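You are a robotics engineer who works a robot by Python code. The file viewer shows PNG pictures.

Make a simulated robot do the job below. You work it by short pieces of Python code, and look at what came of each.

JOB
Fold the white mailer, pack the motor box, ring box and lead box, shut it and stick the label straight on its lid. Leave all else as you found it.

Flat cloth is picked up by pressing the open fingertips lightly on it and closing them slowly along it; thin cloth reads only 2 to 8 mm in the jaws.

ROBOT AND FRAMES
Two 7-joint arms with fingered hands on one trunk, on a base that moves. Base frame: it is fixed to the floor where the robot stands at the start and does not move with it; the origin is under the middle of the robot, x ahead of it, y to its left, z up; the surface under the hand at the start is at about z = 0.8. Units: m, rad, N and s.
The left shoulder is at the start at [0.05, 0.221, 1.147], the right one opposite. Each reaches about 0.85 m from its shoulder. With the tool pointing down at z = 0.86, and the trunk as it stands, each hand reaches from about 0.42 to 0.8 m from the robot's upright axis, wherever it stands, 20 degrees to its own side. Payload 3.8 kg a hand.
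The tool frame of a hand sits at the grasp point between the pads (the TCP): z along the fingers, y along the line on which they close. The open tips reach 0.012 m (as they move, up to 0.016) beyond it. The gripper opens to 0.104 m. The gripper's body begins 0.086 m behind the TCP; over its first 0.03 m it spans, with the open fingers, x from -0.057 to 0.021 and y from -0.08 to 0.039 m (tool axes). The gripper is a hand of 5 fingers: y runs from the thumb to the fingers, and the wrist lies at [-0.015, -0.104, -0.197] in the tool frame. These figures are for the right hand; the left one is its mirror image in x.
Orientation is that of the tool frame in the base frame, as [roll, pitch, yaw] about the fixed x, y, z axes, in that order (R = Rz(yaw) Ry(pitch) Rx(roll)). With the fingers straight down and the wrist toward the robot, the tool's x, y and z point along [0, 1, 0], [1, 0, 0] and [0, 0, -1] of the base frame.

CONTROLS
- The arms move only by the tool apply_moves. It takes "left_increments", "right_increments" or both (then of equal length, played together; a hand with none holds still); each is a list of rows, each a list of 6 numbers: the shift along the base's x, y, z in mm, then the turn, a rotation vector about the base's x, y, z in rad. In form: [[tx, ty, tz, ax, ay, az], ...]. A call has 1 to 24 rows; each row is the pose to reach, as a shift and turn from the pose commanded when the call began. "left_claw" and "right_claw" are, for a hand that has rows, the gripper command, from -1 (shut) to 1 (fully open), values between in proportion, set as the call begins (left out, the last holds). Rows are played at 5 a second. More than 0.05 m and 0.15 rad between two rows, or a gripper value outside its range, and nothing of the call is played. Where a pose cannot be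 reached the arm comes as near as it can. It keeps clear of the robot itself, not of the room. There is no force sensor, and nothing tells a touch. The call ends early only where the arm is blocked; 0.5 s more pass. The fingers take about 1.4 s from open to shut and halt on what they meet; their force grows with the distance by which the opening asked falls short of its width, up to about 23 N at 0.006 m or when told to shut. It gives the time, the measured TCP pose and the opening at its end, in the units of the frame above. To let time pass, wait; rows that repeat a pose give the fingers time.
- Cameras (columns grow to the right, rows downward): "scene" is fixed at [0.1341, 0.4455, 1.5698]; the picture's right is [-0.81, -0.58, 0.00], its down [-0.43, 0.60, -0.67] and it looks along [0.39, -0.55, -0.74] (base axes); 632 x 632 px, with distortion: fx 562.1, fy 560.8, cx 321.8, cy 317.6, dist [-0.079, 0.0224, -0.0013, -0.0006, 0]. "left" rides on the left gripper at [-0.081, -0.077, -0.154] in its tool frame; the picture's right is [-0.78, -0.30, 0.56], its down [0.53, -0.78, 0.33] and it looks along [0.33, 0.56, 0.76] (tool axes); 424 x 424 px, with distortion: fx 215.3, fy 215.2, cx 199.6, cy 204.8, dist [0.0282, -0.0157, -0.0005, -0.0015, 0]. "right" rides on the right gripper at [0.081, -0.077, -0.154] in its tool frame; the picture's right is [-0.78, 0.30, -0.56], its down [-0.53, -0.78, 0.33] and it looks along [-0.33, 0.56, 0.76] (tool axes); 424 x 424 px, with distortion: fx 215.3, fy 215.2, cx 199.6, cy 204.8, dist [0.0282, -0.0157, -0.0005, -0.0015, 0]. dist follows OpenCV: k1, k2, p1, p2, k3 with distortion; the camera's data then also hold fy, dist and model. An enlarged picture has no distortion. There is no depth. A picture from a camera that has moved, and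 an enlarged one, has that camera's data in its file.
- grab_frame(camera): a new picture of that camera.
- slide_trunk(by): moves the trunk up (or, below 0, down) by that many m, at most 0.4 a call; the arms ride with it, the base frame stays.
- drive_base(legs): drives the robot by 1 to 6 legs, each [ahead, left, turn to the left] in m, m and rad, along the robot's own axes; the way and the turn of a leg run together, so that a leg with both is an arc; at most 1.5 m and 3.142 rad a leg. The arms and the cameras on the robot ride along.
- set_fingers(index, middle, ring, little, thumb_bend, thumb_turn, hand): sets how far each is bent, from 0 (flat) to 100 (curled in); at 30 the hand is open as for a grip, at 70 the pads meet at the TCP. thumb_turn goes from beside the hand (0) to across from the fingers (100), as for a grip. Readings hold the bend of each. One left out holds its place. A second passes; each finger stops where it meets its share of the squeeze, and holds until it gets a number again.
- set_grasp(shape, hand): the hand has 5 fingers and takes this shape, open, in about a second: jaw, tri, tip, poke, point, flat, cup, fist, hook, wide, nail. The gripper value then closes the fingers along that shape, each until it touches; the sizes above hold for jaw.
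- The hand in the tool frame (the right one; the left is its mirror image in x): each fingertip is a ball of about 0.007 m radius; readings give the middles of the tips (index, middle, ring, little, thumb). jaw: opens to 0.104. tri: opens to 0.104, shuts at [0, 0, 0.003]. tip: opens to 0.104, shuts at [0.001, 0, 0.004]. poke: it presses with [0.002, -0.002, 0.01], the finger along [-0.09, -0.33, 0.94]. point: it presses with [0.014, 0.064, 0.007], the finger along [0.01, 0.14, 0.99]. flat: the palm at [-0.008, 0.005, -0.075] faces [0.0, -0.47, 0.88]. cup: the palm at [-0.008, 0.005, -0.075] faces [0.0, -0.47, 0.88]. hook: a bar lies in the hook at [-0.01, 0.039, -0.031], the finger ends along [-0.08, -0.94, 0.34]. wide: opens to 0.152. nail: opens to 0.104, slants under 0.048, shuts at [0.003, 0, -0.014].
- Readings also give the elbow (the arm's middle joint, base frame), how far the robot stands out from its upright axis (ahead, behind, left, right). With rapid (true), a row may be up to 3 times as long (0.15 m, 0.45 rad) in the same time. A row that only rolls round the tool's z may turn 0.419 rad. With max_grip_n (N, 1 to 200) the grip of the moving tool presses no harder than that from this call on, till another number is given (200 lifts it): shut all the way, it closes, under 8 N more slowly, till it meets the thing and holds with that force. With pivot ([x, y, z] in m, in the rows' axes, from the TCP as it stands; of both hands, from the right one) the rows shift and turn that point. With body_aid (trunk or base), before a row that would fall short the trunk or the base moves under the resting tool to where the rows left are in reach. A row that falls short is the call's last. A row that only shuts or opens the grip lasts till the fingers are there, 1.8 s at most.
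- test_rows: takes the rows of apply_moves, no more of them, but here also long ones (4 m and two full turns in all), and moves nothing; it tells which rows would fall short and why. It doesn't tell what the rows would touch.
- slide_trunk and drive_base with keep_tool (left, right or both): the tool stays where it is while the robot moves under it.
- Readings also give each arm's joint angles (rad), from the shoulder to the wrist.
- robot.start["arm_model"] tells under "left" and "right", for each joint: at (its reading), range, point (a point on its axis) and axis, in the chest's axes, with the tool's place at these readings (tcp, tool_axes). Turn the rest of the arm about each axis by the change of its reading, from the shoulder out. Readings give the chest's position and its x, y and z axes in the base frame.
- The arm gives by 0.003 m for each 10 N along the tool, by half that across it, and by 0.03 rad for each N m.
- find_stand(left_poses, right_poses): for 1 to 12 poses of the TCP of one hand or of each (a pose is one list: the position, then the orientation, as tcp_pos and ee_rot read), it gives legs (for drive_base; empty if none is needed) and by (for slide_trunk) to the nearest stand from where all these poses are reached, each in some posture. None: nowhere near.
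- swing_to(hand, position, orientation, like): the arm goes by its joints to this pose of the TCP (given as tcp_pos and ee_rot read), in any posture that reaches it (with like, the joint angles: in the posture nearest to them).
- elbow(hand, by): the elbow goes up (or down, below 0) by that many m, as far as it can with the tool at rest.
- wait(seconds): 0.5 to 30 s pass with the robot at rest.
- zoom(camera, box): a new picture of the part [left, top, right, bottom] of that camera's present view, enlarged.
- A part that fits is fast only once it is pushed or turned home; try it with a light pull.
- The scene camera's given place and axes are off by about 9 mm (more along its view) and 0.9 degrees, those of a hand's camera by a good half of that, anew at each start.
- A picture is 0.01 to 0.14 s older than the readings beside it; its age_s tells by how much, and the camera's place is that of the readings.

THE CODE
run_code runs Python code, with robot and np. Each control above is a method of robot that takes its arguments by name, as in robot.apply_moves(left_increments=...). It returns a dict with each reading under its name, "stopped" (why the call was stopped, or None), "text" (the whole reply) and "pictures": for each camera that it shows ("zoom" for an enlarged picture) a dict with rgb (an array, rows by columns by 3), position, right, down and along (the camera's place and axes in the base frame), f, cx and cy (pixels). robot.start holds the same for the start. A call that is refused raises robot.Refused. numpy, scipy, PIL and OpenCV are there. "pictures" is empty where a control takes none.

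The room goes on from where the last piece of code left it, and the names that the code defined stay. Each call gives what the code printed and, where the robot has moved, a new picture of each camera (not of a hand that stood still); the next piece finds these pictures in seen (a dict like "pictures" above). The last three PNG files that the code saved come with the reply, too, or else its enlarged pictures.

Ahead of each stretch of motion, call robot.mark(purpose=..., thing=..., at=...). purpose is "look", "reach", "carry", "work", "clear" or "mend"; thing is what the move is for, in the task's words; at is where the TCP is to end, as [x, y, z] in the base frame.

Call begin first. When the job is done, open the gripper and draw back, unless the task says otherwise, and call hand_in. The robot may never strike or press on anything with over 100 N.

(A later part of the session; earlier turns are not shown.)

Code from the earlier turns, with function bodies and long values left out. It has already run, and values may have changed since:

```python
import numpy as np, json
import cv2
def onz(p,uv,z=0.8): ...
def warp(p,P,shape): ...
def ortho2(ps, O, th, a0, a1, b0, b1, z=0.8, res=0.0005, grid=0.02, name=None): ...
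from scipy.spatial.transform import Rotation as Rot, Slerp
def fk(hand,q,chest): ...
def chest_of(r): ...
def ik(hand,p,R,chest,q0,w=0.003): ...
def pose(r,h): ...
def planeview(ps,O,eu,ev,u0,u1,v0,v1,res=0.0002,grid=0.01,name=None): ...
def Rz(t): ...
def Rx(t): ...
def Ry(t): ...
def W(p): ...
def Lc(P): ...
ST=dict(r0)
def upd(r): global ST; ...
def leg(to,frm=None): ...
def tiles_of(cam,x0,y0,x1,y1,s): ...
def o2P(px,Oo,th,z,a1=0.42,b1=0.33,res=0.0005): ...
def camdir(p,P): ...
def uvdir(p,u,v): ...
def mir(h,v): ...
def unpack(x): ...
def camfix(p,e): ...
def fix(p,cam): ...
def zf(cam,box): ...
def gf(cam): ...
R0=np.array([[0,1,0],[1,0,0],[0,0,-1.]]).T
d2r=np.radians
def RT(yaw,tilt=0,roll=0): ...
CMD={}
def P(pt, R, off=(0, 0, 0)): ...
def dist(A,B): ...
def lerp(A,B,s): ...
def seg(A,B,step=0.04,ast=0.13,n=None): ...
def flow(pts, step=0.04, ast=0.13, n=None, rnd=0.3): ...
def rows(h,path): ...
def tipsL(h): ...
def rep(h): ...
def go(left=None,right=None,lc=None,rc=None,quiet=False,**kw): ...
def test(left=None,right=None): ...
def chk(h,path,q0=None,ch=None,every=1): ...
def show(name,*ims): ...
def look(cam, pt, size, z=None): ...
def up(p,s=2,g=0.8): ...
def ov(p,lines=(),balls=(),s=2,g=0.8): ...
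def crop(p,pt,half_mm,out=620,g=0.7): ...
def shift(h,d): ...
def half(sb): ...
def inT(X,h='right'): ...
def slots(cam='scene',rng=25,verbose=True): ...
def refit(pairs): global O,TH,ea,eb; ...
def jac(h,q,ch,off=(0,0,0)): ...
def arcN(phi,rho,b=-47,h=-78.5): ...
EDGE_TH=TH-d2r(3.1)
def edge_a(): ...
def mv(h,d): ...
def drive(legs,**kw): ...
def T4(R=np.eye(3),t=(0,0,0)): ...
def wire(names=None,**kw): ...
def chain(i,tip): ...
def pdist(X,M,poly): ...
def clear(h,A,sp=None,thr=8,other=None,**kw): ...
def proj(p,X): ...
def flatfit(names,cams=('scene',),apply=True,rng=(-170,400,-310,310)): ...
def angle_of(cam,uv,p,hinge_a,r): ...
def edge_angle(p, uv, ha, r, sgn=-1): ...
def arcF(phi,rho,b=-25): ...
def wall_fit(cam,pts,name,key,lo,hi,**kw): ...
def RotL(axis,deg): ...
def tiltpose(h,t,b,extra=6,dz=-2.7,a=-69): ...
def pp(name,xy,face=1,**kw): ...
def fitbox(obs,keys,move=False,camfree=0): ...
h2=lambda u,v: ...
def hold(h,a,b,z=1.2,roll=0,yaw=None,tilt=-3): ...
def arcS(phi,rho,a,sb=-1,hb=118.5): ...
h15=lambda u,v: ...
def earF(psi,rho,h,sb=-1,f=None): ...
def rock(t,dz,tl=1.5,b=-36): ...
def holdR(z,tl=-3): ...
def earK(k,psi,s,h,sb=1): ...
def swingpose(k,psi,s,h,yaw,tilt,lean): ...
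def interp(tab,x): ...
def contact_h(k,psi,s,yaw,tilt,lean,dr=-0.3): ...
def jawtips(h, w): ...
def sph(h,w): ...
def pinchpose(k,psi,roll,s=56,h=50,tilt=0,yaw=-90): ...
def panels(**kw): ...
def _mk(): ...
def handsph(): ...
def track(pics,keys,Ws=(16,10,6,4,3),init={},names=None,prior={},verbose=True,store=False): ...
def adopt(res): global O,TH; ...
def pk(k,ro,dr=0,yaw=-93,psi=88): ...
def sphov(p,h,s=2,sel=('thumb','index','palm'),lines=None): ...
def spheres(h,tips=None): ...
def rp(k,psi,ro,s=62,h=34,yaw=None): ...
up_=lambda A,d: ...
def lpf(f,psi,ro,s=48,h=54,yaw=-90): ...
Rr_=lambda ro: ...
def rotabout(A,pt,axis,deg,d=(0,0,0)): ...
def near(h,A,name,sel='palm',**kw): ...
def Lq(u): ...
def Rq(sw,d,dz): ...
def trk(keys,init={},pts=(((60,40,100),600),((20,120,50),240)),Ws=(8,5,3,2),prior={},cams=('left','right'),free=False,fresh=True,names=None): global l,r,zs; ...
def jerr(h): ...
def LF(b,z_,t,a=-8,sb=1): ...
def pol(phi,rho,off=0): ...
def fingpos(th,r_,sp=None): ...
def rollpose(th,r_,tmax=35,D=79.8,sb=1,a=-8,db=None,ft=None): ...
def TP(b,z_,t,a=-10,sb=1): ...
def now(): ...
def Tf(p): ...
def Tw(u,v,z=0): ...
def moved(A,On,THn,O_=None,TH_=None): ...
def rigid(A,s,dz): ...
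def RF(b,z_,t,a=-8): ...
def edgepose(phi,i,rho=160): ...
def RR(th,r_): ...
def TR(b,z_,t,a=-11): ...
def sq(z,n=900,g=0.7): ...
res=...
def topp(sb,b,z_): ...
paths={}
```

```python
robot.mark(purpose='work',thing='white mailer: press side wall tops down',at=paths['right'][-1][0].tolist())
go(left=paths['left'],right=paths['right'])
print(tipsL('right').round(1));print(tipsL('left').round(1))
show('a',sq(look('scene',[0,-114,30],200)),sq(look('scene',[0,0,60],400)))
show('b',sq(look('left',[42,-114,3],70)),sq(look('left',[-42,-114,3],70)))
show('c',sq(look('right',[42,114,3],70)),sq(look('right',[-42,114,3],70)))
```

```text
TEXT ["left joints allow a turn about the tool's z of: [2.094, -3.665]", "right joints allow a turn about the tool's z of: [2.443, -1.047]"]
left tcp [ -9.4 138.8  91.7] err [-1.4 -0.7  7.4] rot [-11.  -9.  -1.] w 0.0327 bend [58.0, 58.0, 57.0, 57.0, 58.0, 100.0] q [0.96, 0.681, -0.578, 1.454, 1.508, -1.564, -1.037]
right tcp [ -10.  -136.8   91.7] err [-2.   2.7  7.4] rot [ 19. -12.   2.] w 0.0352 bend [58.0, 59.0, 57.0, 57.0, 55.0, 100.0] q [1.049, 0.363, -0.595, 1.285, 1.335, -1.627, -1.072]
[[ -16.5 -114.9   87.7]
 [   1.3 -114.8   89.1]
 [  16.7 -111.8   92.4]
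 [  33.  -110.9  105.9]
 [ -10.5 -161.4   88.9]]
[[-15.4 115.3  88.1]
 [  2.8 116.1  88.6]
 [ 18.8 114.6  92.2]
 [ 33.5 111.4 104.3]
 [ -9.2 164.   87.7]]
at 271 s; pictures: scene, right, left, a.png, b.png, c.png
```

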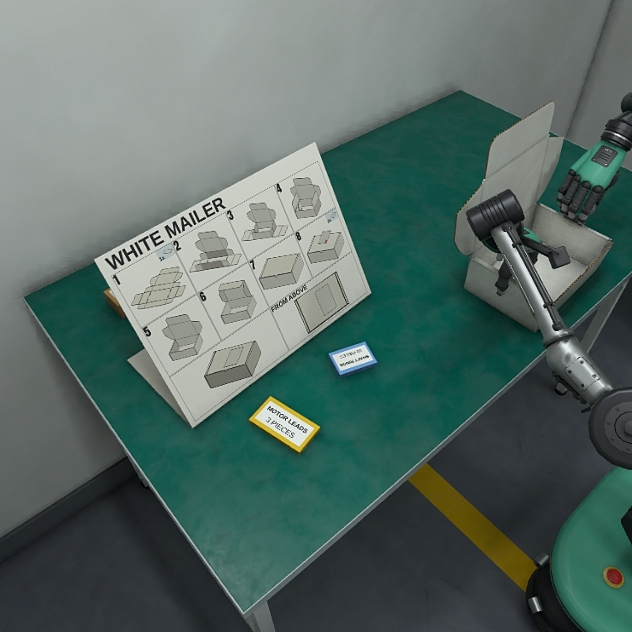

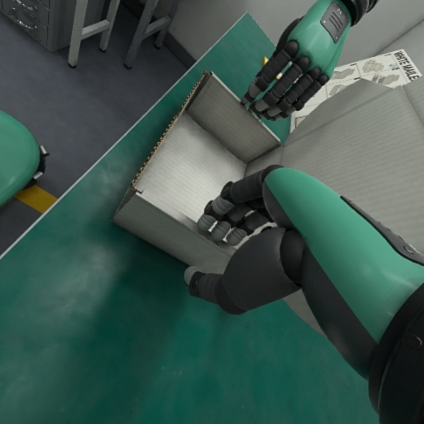

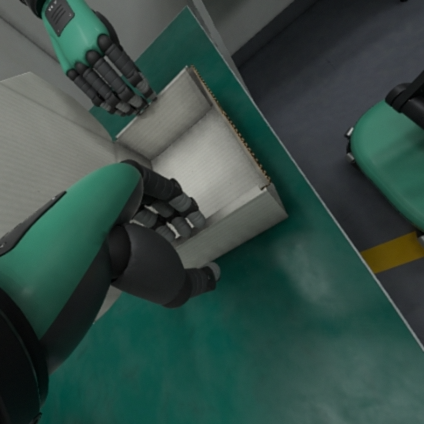

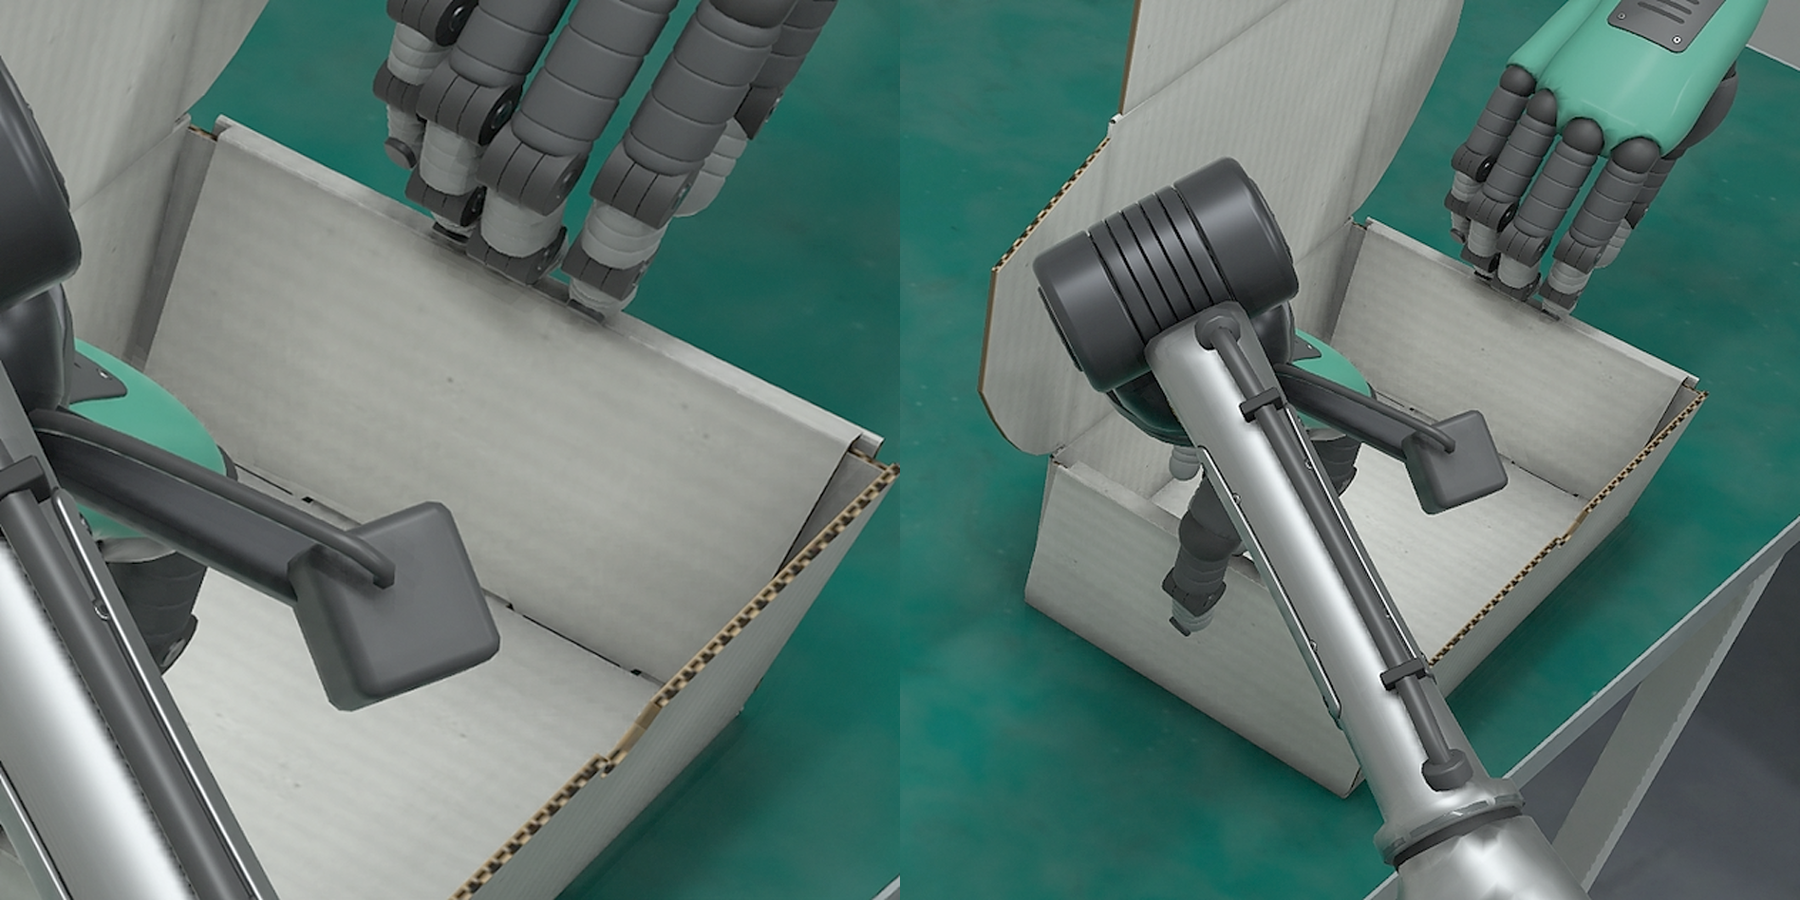

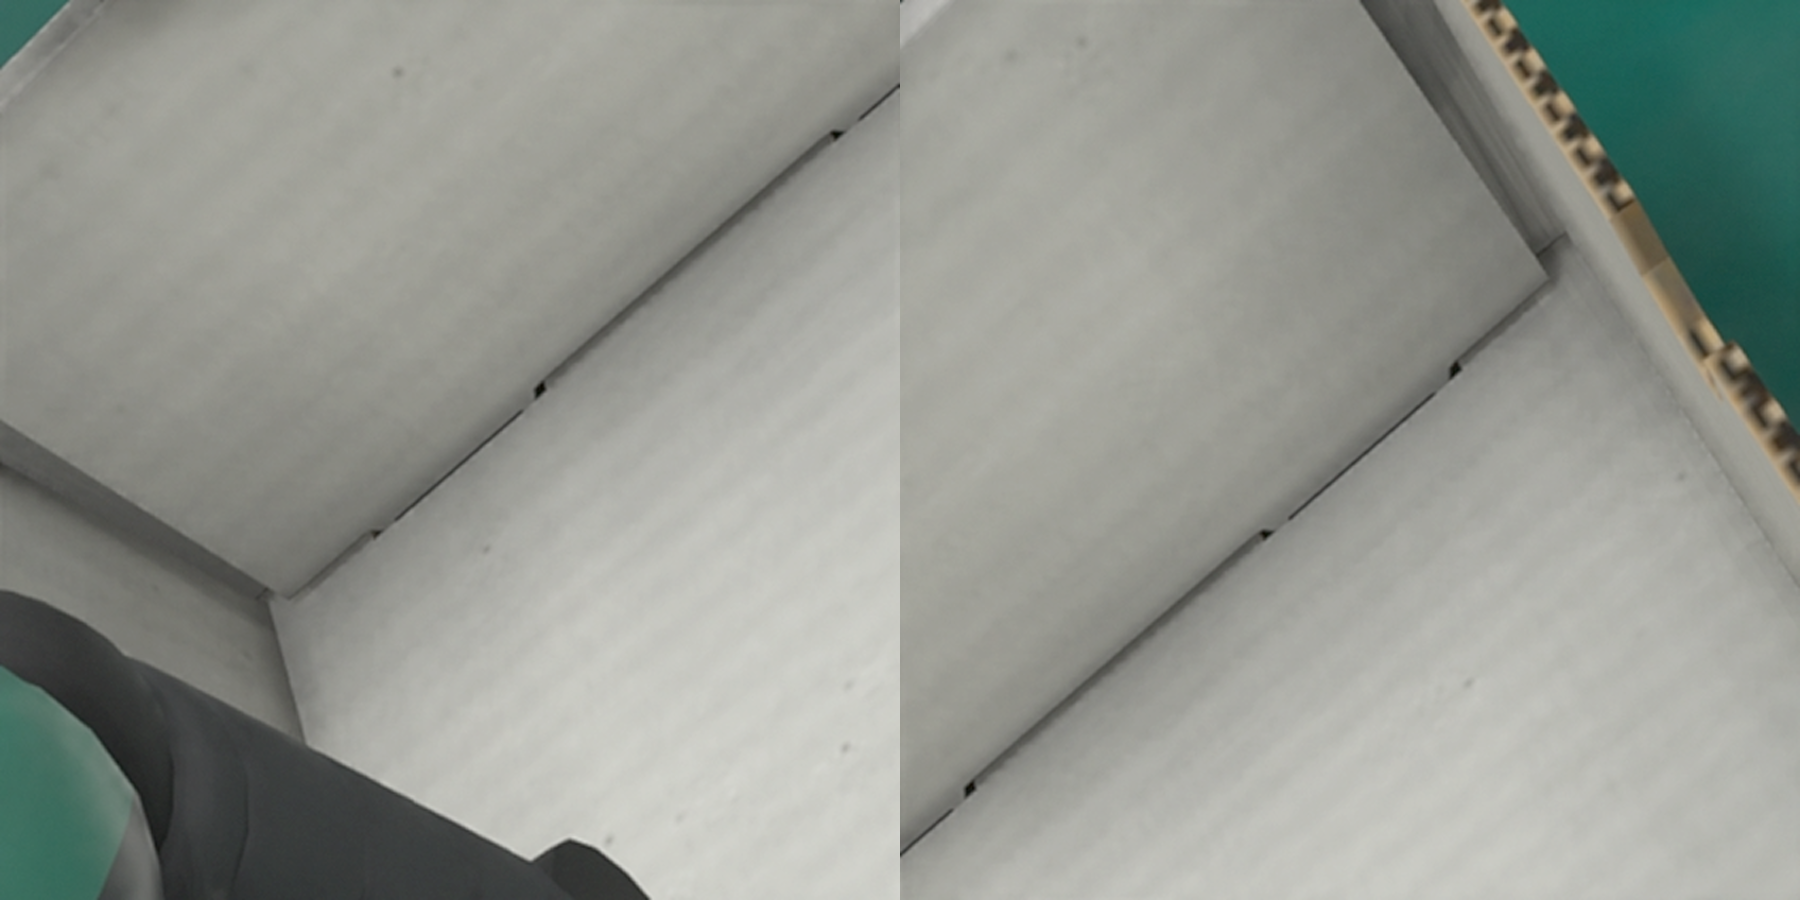

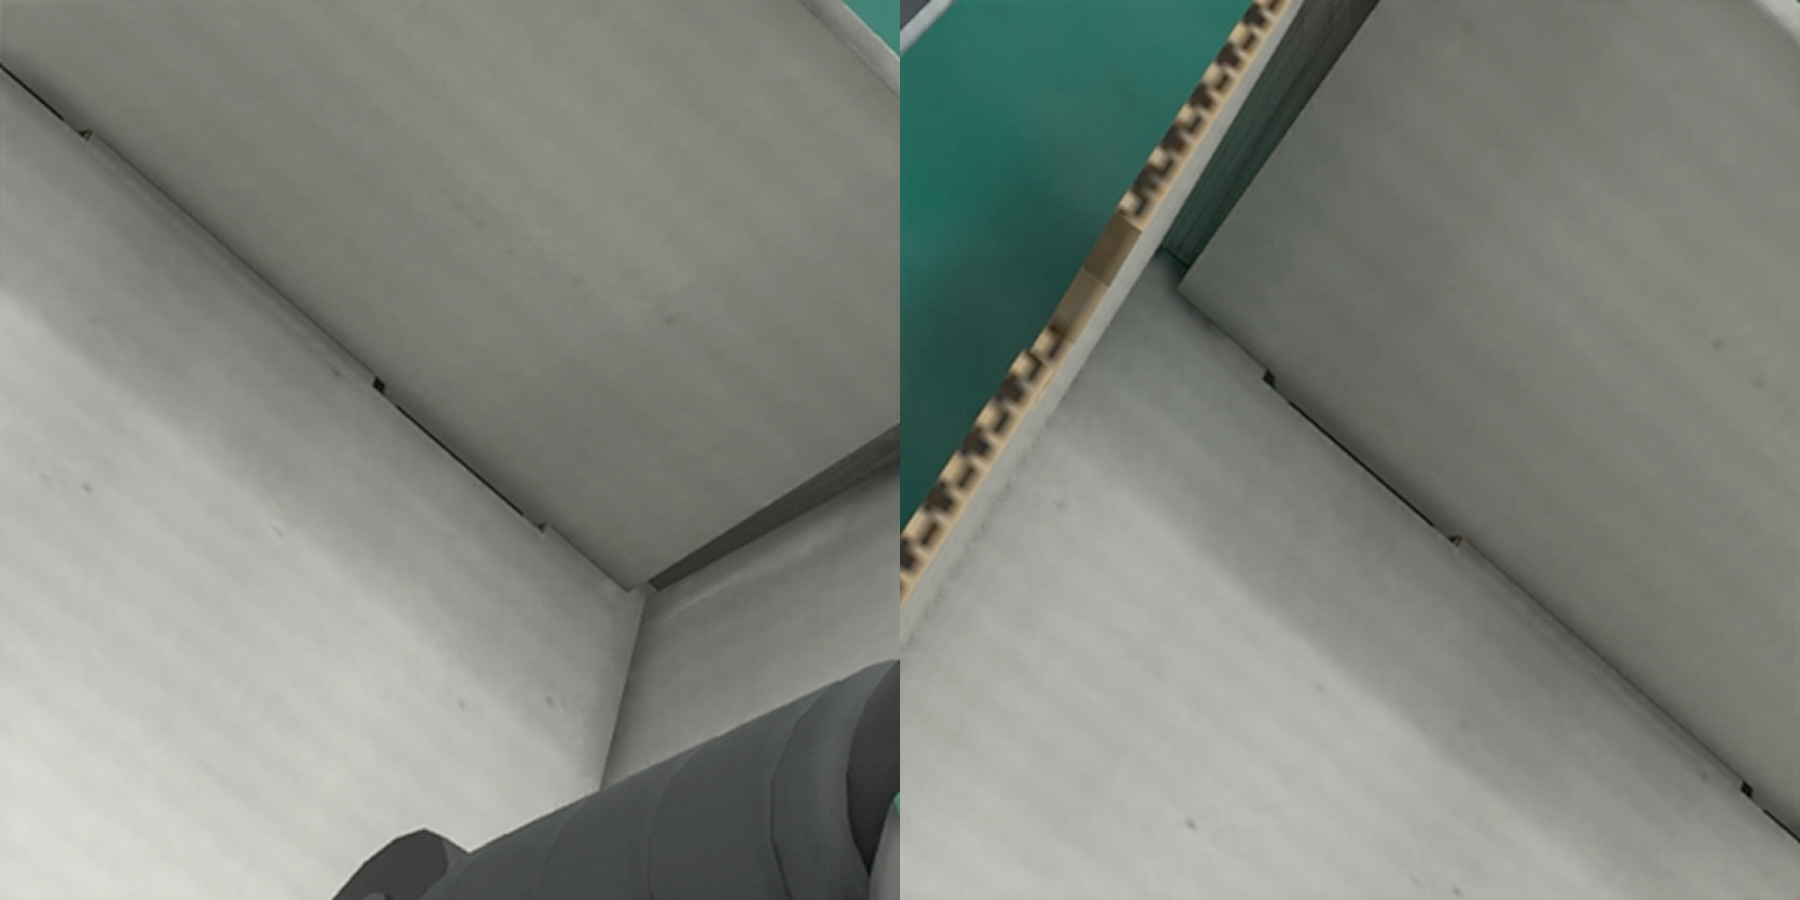

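```python
r=gf('right');s=gf('scene')
za=zf('scene',[60,240,200,380]);zb=zf('scene',[90,130,390,430])
show('a',sq(za),sq(zb,g=1.0))
zr=zf('right',[0,0,260,260])
show('b',sq(zr,1100))
print({k:(v if k!='rgb' else v.shape) for k,v in zr.items()})
```

```text
{'position': array([ 0.149, -0.643,  1.04 ]), 'right': array([0.806, 0.167, 0.568]), 'down': array([ 0.419, -0.839, -0.347]), 'along': array([ 0.419,  0.518, -0.746]), 'f': 352.8, 'cx': 324.7, 'cy': 333.6, 'age_s': 0.02, 'rgb': (424, 424, 3)}
at 271 s; pictures: a.png, b.png
```

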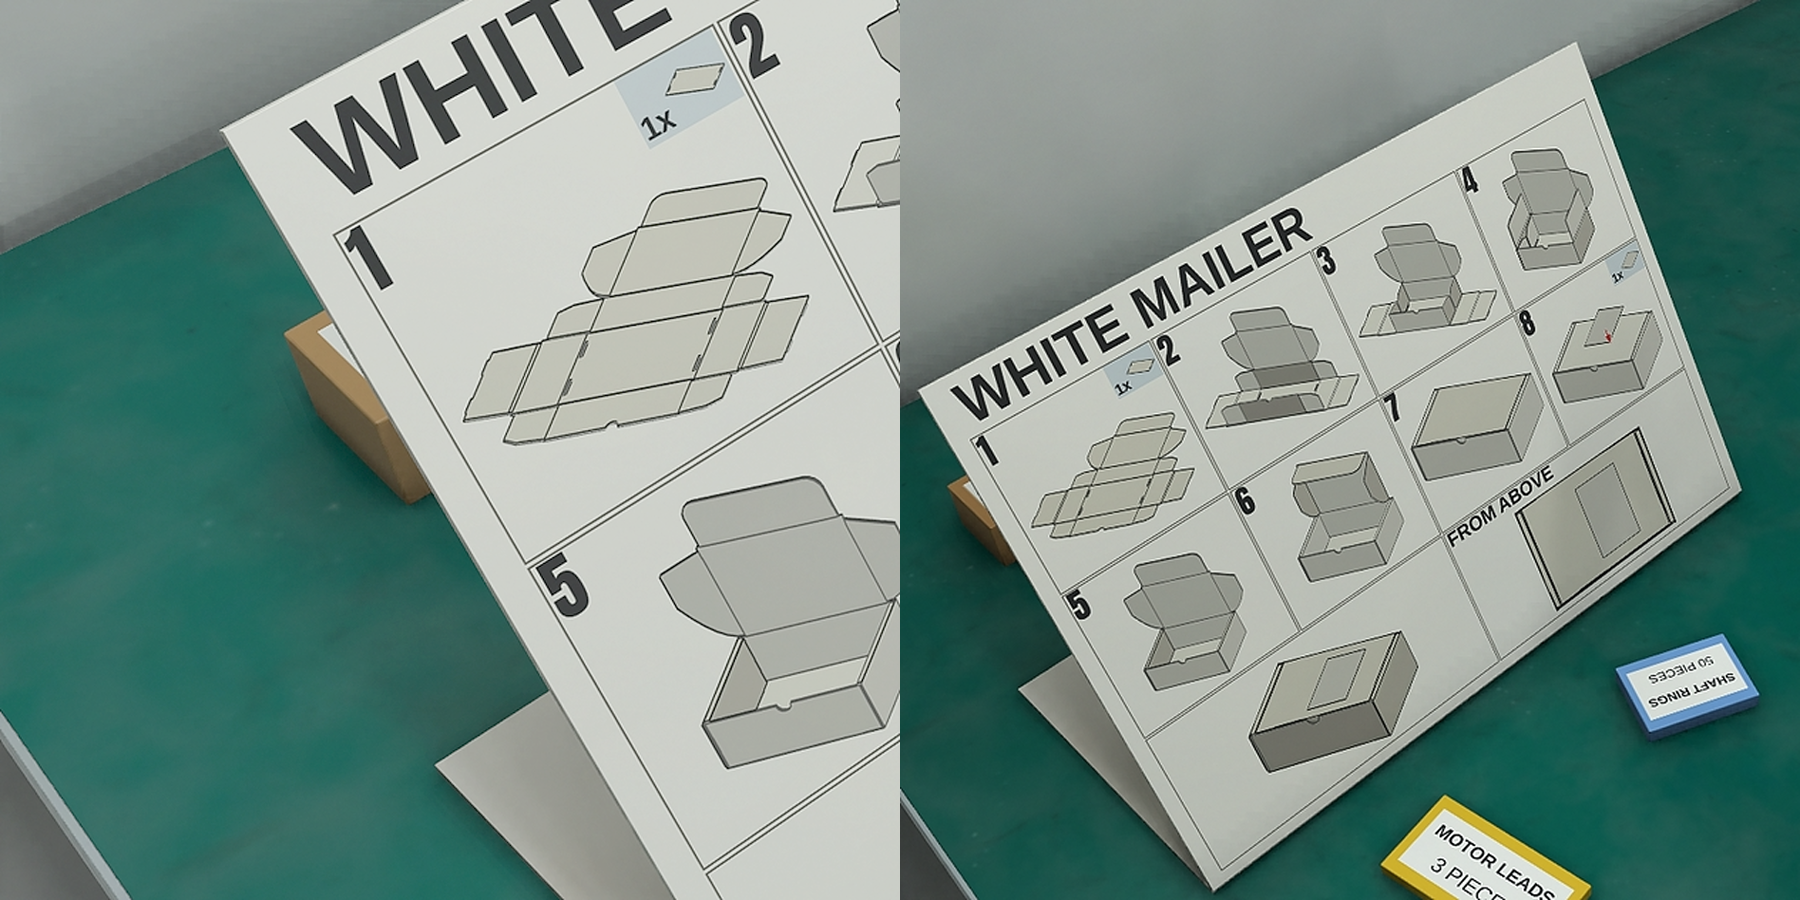

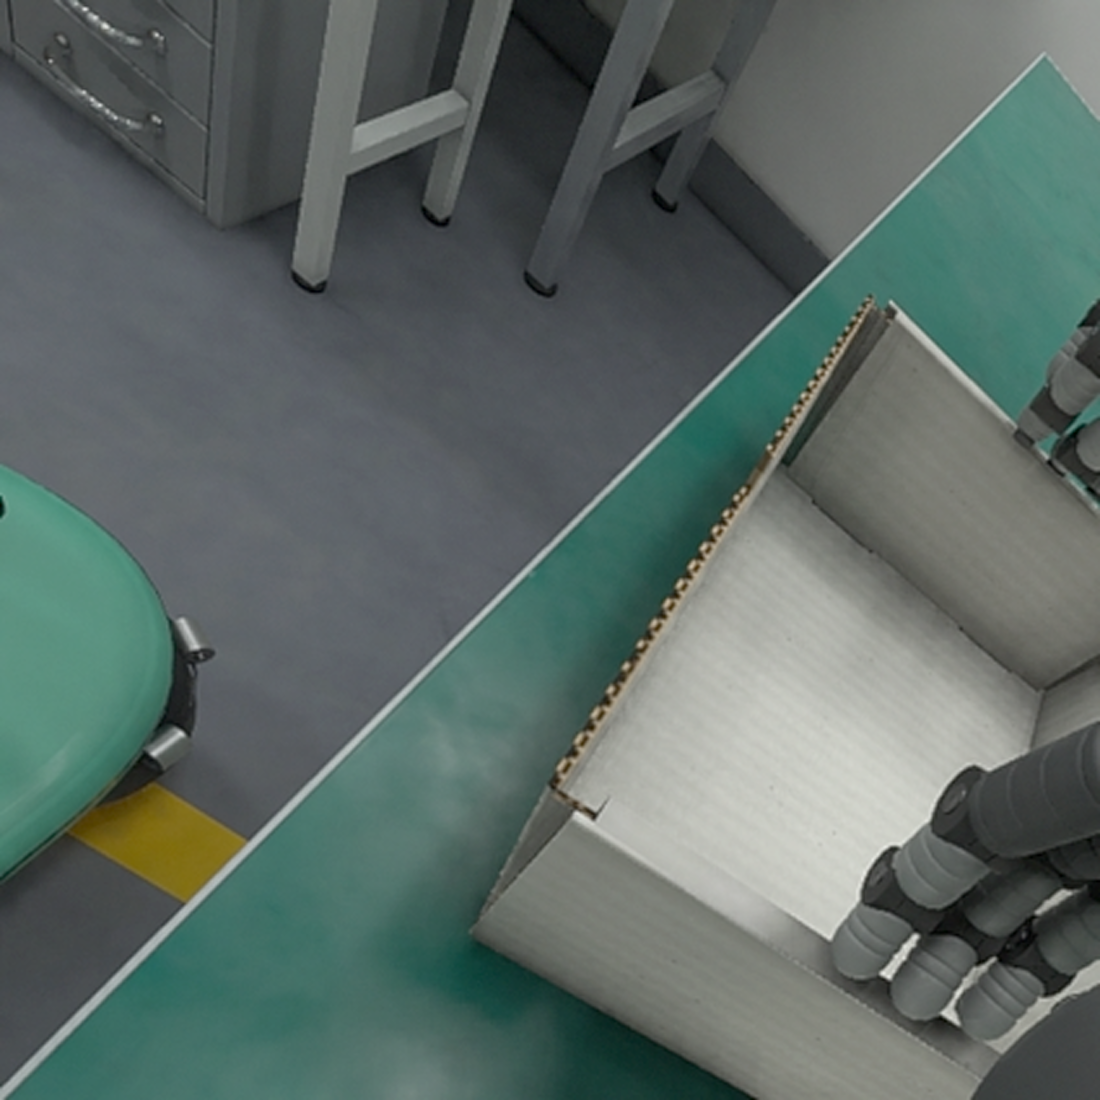

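```python
def px(z,uv,n=900,x0=0): N=z['rgb'].shape[0];return ((uv[0]-x0+.5)*N/n-.5,(uv[1]+.5)*N/n-.5)
def T3(p): p=np.array(p);return np.r_[Tf(p),(p[2]-0.7993)*1000]
b0=onz(za,px(za,(410,502)),0.7993)[0];print('bottom front-left',T3(b0).round(1))
for hh in(0.04,0.05,0.06,0.07): print(hh,T3(onz(za,px(za,(378,422)),0.7993+hh)[0]).round(1),T3(onz(za,px(za,(285,333)),0.7993+hh)[0]).round(1),T3(onz(za,px(za,(325,313)),0.7993+hh)[0]).round(1))
print('bottom back-left',T3(onz(za,px(za,(313,410)),0.7993)[0]).round(1),'bottom edge',T3(onz(za,px(za,(430,492)),0.7993)[0]).round(1))
print('foot',T3(onz(za,px(za,(436,764)),0.7993)[0]).round(1),T3(onz(za,px(za,(549,692)),0.7993)[0]).round(1))
print('board BL',T3(onz(zb,px(zb,(1213,890),x0=900),0.7993)[0]).round(1),'BR',T3(onz(zb,px(zb,(1741,492),x0=900),0.7993)[0]).round(1))
for hh in(0.26,0.28,0.30): print('top',hh,T3(onz(zb,px(zb,(920,390),x0=900),0.7993+hh)[0]).round(1),T3(onz(zb,px(zb,(1577,42),x0=900),0.7993+hh)[0]).round(1))
for uv in[(310,290),(437,222),(542,292),(665,208),(222,228),(790,295),(690,190),(0,50)]: print(uv,Tf(onz(zr,px(zr,uv,1100),0)[0]).round(0))
for uv in[(0,535),(128,455)]: print('wall base',Tf(onz(s,uv,0)[0]).round(0))
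print('table leg',Tf(onz(s,(145,485),0)[0]).round(0))
print(ST['stands out'],ST['robot x, y, heading'])
```

```text
bottom front-left [560.2 717.7   0. ]
0.04 [554.7 718.9  40. ] [605.1 722.8  40. ] [605.1 710.2  40. ]
0.05 [544.3 721.2  50. ] [594.1 725.1  50. ] [594.1 712.6  50. ]
0.06 [534.  723.5  60. ] [583.1 727.3  60. ] [583. 715.  60.]
0.07 [523.7 725.8  70. ] [572.1 729.6  70. ] [572.  717.4  70. ]
bottom back-left [613.4 722.2  -0. ] bottom edge [559.9 711.3   0. ]
foot [466.7 758.3  -0. ] [469.1 722.    0. ]
board BL [276.1 744.1   0. ] BR [304.9 323.4   0. ]
top 0.26 [428.5 753.9 260. ] [459.  330.4 260. ]
top 0.28 [403.9 759.1 280. ] [433.2 352.1 280. ]
top 0.3 [379.3 764.4 300. ] [407.4 373.8 300. ]
(310, 290) [-571.  872.]
(437, 222) [-572. 1155.]
(542, 292) [-415. 1201.]
(665, 208) [-415. 1638.]
(222, 228) [-680.  856.]
(790, 295) [-159. 1737.]
(690, 190) [-417. 1749.]
(0, 50) [-948.  847.]
wall base [ 828. 1213.]
wall base [819. 803.]
table leg [695. 812.]
[0.628, 0.365, 0.469, 0.386] [-0.2787, -0.3744, -0.222]
at 271 s; pictures: none, as the robot has not moved
```

```python
print(robot.start['text'][:3000])
def RTt(yaw,tilt=0,roll=0):
    # table frame: tilt about tool x (wrist toward robot), then roll about u (wrist to the left), then yaw
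    return Rz(EDGE_TH+d2r(yaw))@Rx(-d2r(roll))@R0@Rx(-d2r(tilt))
def eul(A): return [float(x) for x in np.r_[A[0],Rot.from_matrix(A[1]).as_euler('xyz')]]
def wristT(h,A): return T3(A[0]+A[1]@np.array([15 if h=='left' else -15,-104,-197])/1000).round(0)
for yaw,tilt,roll in[(0,0,0),(0,25,35),(0,25,55),(0,10,50),(-20,25,35),(0,40,55)]:
    A=(Tw(584,690,25),RTt(yaw,tilt,roll))
    for h in('left','right'):
        f=robot.find_stand(**{h+'_poses':[eul(A)]})
        print(yaw,tilt,roll,h,wristT(h,A),{k:v for k,v in f.items() if k in('legs','by')})
print(f['text'])
l=gf('left');s=gf('scene');show('a',up(l,2,0.7),cv2.resize(up(zf('scene',[432,432,632,632]),1,0.7),(848,848)))
```

```text
clock: 0.0
left_tcp_pos: [0.4907, 0.1225, 1.0392]
left_ee_rot: [3.141, -0.001, 1.57]
left_gripper_width: 0.1035
left_shape: jaw
left_bend: [30.0, 30.0, 30.0, 30.0, 30.0, 97.0]
left_fingertips: [[-0.0061, 0.0577, 0.0038], [0.0115, 0.0583, 0.0041], [0.0274, 0.0598, 0.0006], [0.0433, 0.0565, -0.0182], [0.0003, -0.0597, 0.0015]]
left_joint angles: [1.182, 0.635, -0.712, 2.117, 0.782, -1.904, 0.932]
left_elbow: [0.2746, 0.3793, 1.0395]
right_tcp_pos: [0.405, -0.2879, 0.931]
right_ee_rot: [3.141, -0.002, 1.571]
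right_gripper_width: 0.1033
right_shape: jaw
right_bend: [30.0, 30.0, 30.0, 30.0, 30.0, 97.0]
right_fingertips: [[0.0068, 0.0586, 0.0031], [-0.0107, 0.0589, 0.0038], [-0.0284, 0.0583, -0.0003], [-0.0432, 0.057, -0.0188], [-0.0003, -0.0594, 0.002]]
right_joint angles: [-0.26, 1.279, 0.403, 2.464, 0.946, -1.299, 0.778]
right_elbow: [0.0438, -0.5039, 1.0703]
trunk travel left (down, up): [-0.225, 0.231]
robot x, y, heading: [0.0007, -0.0016, -0.004]
stands out: [0.566, 0.316, 0.453, 0.58]
chest position: [0.0124, 0.0003, 1.1524]
chest axes: [[0.99, 0.0, -0.141], [0.0, 1.0, 0.0], [0.141, 0.0, 0.99]]
0 0 0 left [480. 705. 222.] {'legs': [[0.3, 0.375, 0.0], [0.0, 0.0, -0.262]], 'by': -0.1}
0 0 0 right [480. 675. 222.] {'legs': [[0.3, 0.525, 0.0], [0.0, 0.0, 0.524]], 'by': -0.1}
0 25 35 left [406. 779. 127.] {'legs': [[0.3, 0.375, 0.0]], 'by': -0.1}
0 25 35 right [406. 755. 144.] {'legs': [[0.15, 0.675, 0.0], [0.0, 0.0, 0.524]], 'by': -0.2}
0 25 55 left [406. 809.  90.] {'legs': [[0.3, 0.45, 0.0]], 'by': -0.1}
0 25 55 right [406. 792. 114.] {'legs': [[0.225, 0.525, 0.0], [0.0, 0.0, 1.047]], 'by': -0.1}
0 10 50 left [447. 834. 127.] {'legs': [[0.3, 0.45, 0.0], [0.0, 0.0, -0.262]], 'by': -0.1}
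0 10 50 right [447. 815. 150.] {'legs': [[0.225, 0.6, 0.0], [0.0, 0.0, 1.047]], 'by': -0.1}
-20 25 35 left [448. 835. 127.] {'legs': [[0.3, 0.45, 0.0], [0.0, 0.0, -0.262]], 'by': -0.1}
-20 25 35 right [439. 812. 144.] {'legs': [[0.225, 0.6, 0.0], [0.0, 0.0, 1.047]], 'by': -0.1}
0 40 55 left [378. 767.  61.] {'legs': [[0.3, 0.375, 0.0]], 'by': -0.1}
0 40 55 right [378. 750.  86.] {'legs': [[0.15, 0.75, 0.0], [0.0, 0.0, 0.262]], 'by': -0.2}
legs: [[0.15, 0.75, 0.0], [0.0, 0.0, 0.262]]
by: -0.2
at 271 s; pictures: scene, a.png
```

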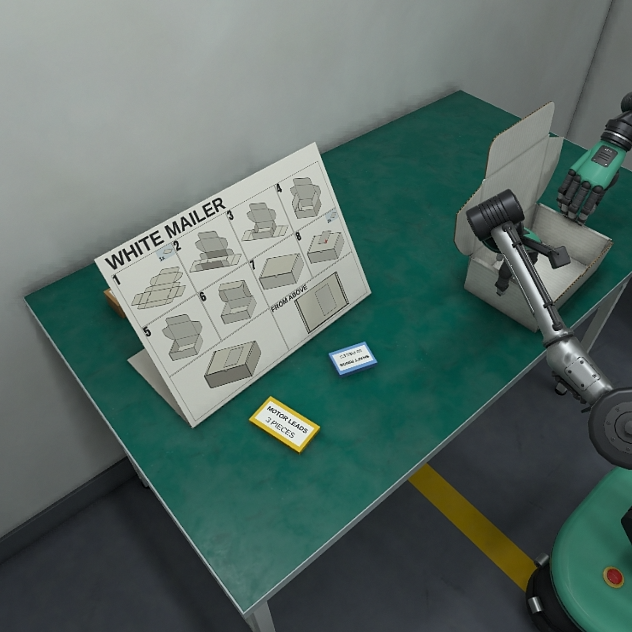

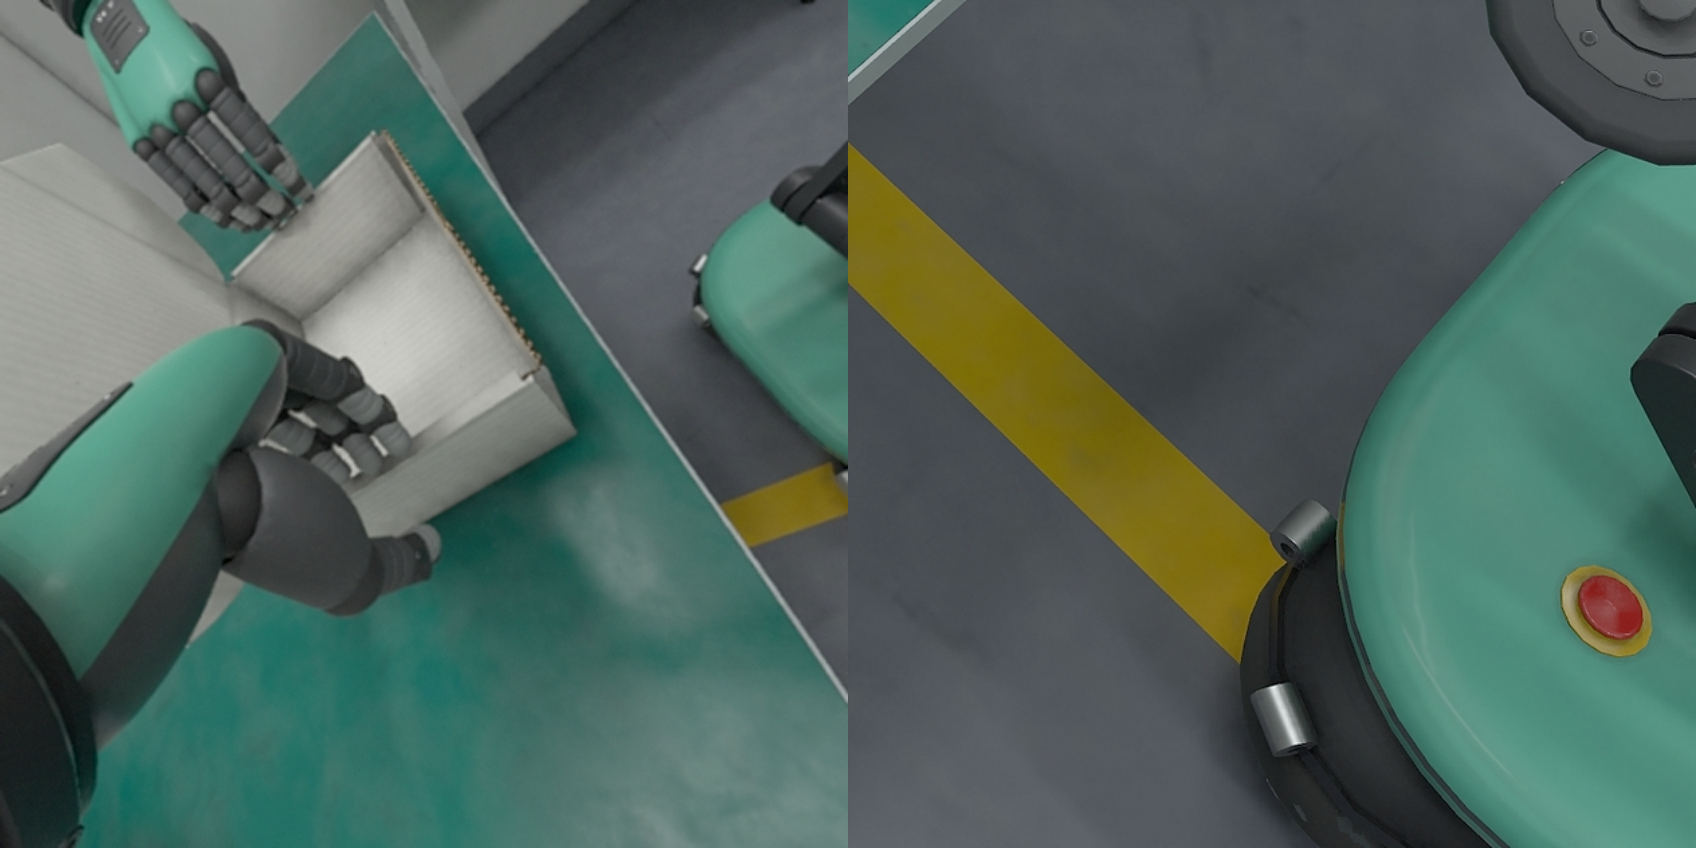

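```python
SP=robot.start['pictures']
show('a',up(SP['scene'],1.6,0.7))
show('b',up(SP['left'],2,0.7),up(SP['right'],2,0.7))
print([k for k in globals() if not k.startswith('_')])
```

```text
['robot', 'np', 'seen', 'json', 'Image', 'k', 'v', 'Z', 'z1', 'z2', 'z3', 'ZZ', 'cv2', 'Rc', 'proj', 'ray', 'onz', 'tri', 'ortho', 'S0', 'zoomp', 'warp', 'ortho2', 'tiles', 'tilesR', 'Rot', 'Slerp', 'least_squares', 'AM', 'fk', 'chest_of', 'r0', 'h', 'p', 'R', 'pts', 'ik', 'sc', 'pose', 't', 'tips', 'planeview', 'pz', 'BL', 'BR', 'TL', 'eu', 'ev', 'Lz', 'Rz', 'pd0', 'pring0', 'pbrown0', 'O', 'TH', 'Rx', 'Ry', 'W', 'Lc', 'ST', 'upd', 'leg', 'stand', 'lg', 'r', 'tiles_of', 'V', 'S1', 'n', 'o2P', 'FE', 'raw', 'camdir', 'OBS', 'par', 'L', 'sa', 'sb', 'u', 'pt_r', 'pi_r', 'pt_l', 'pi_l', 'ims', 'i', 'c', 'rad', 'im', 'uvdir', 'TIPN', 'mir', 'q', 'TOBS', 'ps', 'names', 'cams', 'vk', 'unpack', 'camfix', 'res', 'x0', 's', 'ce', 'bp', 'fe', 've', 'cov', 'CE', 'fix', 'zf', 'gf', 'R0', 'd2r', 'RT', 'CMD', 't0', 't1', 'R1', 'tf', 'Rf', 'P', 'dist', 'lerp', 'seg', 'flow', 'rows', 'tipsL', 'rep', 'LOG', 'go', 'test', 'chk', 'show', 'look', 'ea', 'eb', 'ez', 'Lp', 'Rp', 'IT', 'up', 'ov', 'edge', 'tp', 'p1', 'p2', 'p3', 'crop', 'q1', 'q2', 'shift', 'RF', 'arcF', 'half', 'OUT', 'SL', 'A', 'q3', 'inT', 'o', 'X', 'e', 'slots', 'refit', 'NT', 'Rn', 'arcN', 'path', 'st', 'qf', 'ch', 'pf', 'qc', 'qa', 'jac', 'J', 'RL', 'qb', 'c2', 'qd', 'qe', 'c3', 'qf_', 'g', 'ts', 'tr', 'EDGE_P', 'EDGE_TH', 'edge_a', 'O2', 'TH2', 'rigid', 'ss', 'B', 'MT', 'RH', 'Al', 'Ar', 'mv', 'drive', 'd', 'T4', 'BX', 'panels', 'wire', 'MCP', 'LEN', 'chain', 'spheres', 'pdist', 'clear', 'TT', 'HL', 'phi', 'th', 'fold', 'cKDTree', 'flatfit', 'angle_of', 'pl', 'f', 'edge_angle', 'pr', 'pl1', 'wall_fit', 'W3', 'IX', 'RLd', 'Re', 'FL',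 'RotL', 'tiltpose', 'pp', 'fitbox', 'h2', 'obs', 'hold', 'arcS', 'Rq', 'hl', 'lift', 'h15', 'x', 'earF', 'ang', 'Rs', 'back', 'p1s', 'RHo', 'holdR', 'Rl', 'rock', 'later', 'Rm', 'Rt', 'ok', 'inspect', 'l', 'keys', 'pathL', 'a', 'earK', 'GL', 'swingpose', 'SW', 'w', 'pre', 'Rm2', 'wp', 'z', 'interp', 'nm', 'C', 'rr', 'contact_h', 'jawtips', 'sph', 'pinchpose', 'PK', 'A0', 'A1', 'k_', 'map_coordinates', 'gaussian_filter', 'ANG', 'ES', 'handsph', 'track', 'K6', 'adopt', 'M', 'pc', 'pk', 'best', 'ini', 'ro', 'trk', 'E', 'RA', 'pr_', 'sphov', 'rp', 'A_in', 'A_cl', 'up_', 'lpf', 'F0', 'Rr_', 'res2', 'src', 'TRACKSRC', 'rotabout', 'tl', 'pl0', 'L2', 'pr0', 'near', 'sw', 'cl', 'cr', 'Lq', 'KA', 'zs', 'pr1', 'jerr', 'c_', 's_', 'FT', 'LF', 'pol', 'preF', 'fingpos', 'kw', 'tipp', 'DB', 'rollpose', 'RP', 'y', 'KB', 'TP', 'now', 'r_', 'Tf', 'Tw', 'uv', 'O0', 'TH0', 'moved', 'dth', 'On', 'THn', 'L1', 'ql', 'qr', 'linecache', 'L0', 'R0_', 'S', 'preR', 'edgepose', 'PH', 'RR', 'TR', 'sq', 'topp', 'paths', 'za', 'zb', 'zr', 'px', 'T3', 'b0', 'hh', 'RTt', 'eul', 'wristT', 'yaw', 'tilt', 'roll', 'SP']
at 271 s; pictures: a.png, b.png
```

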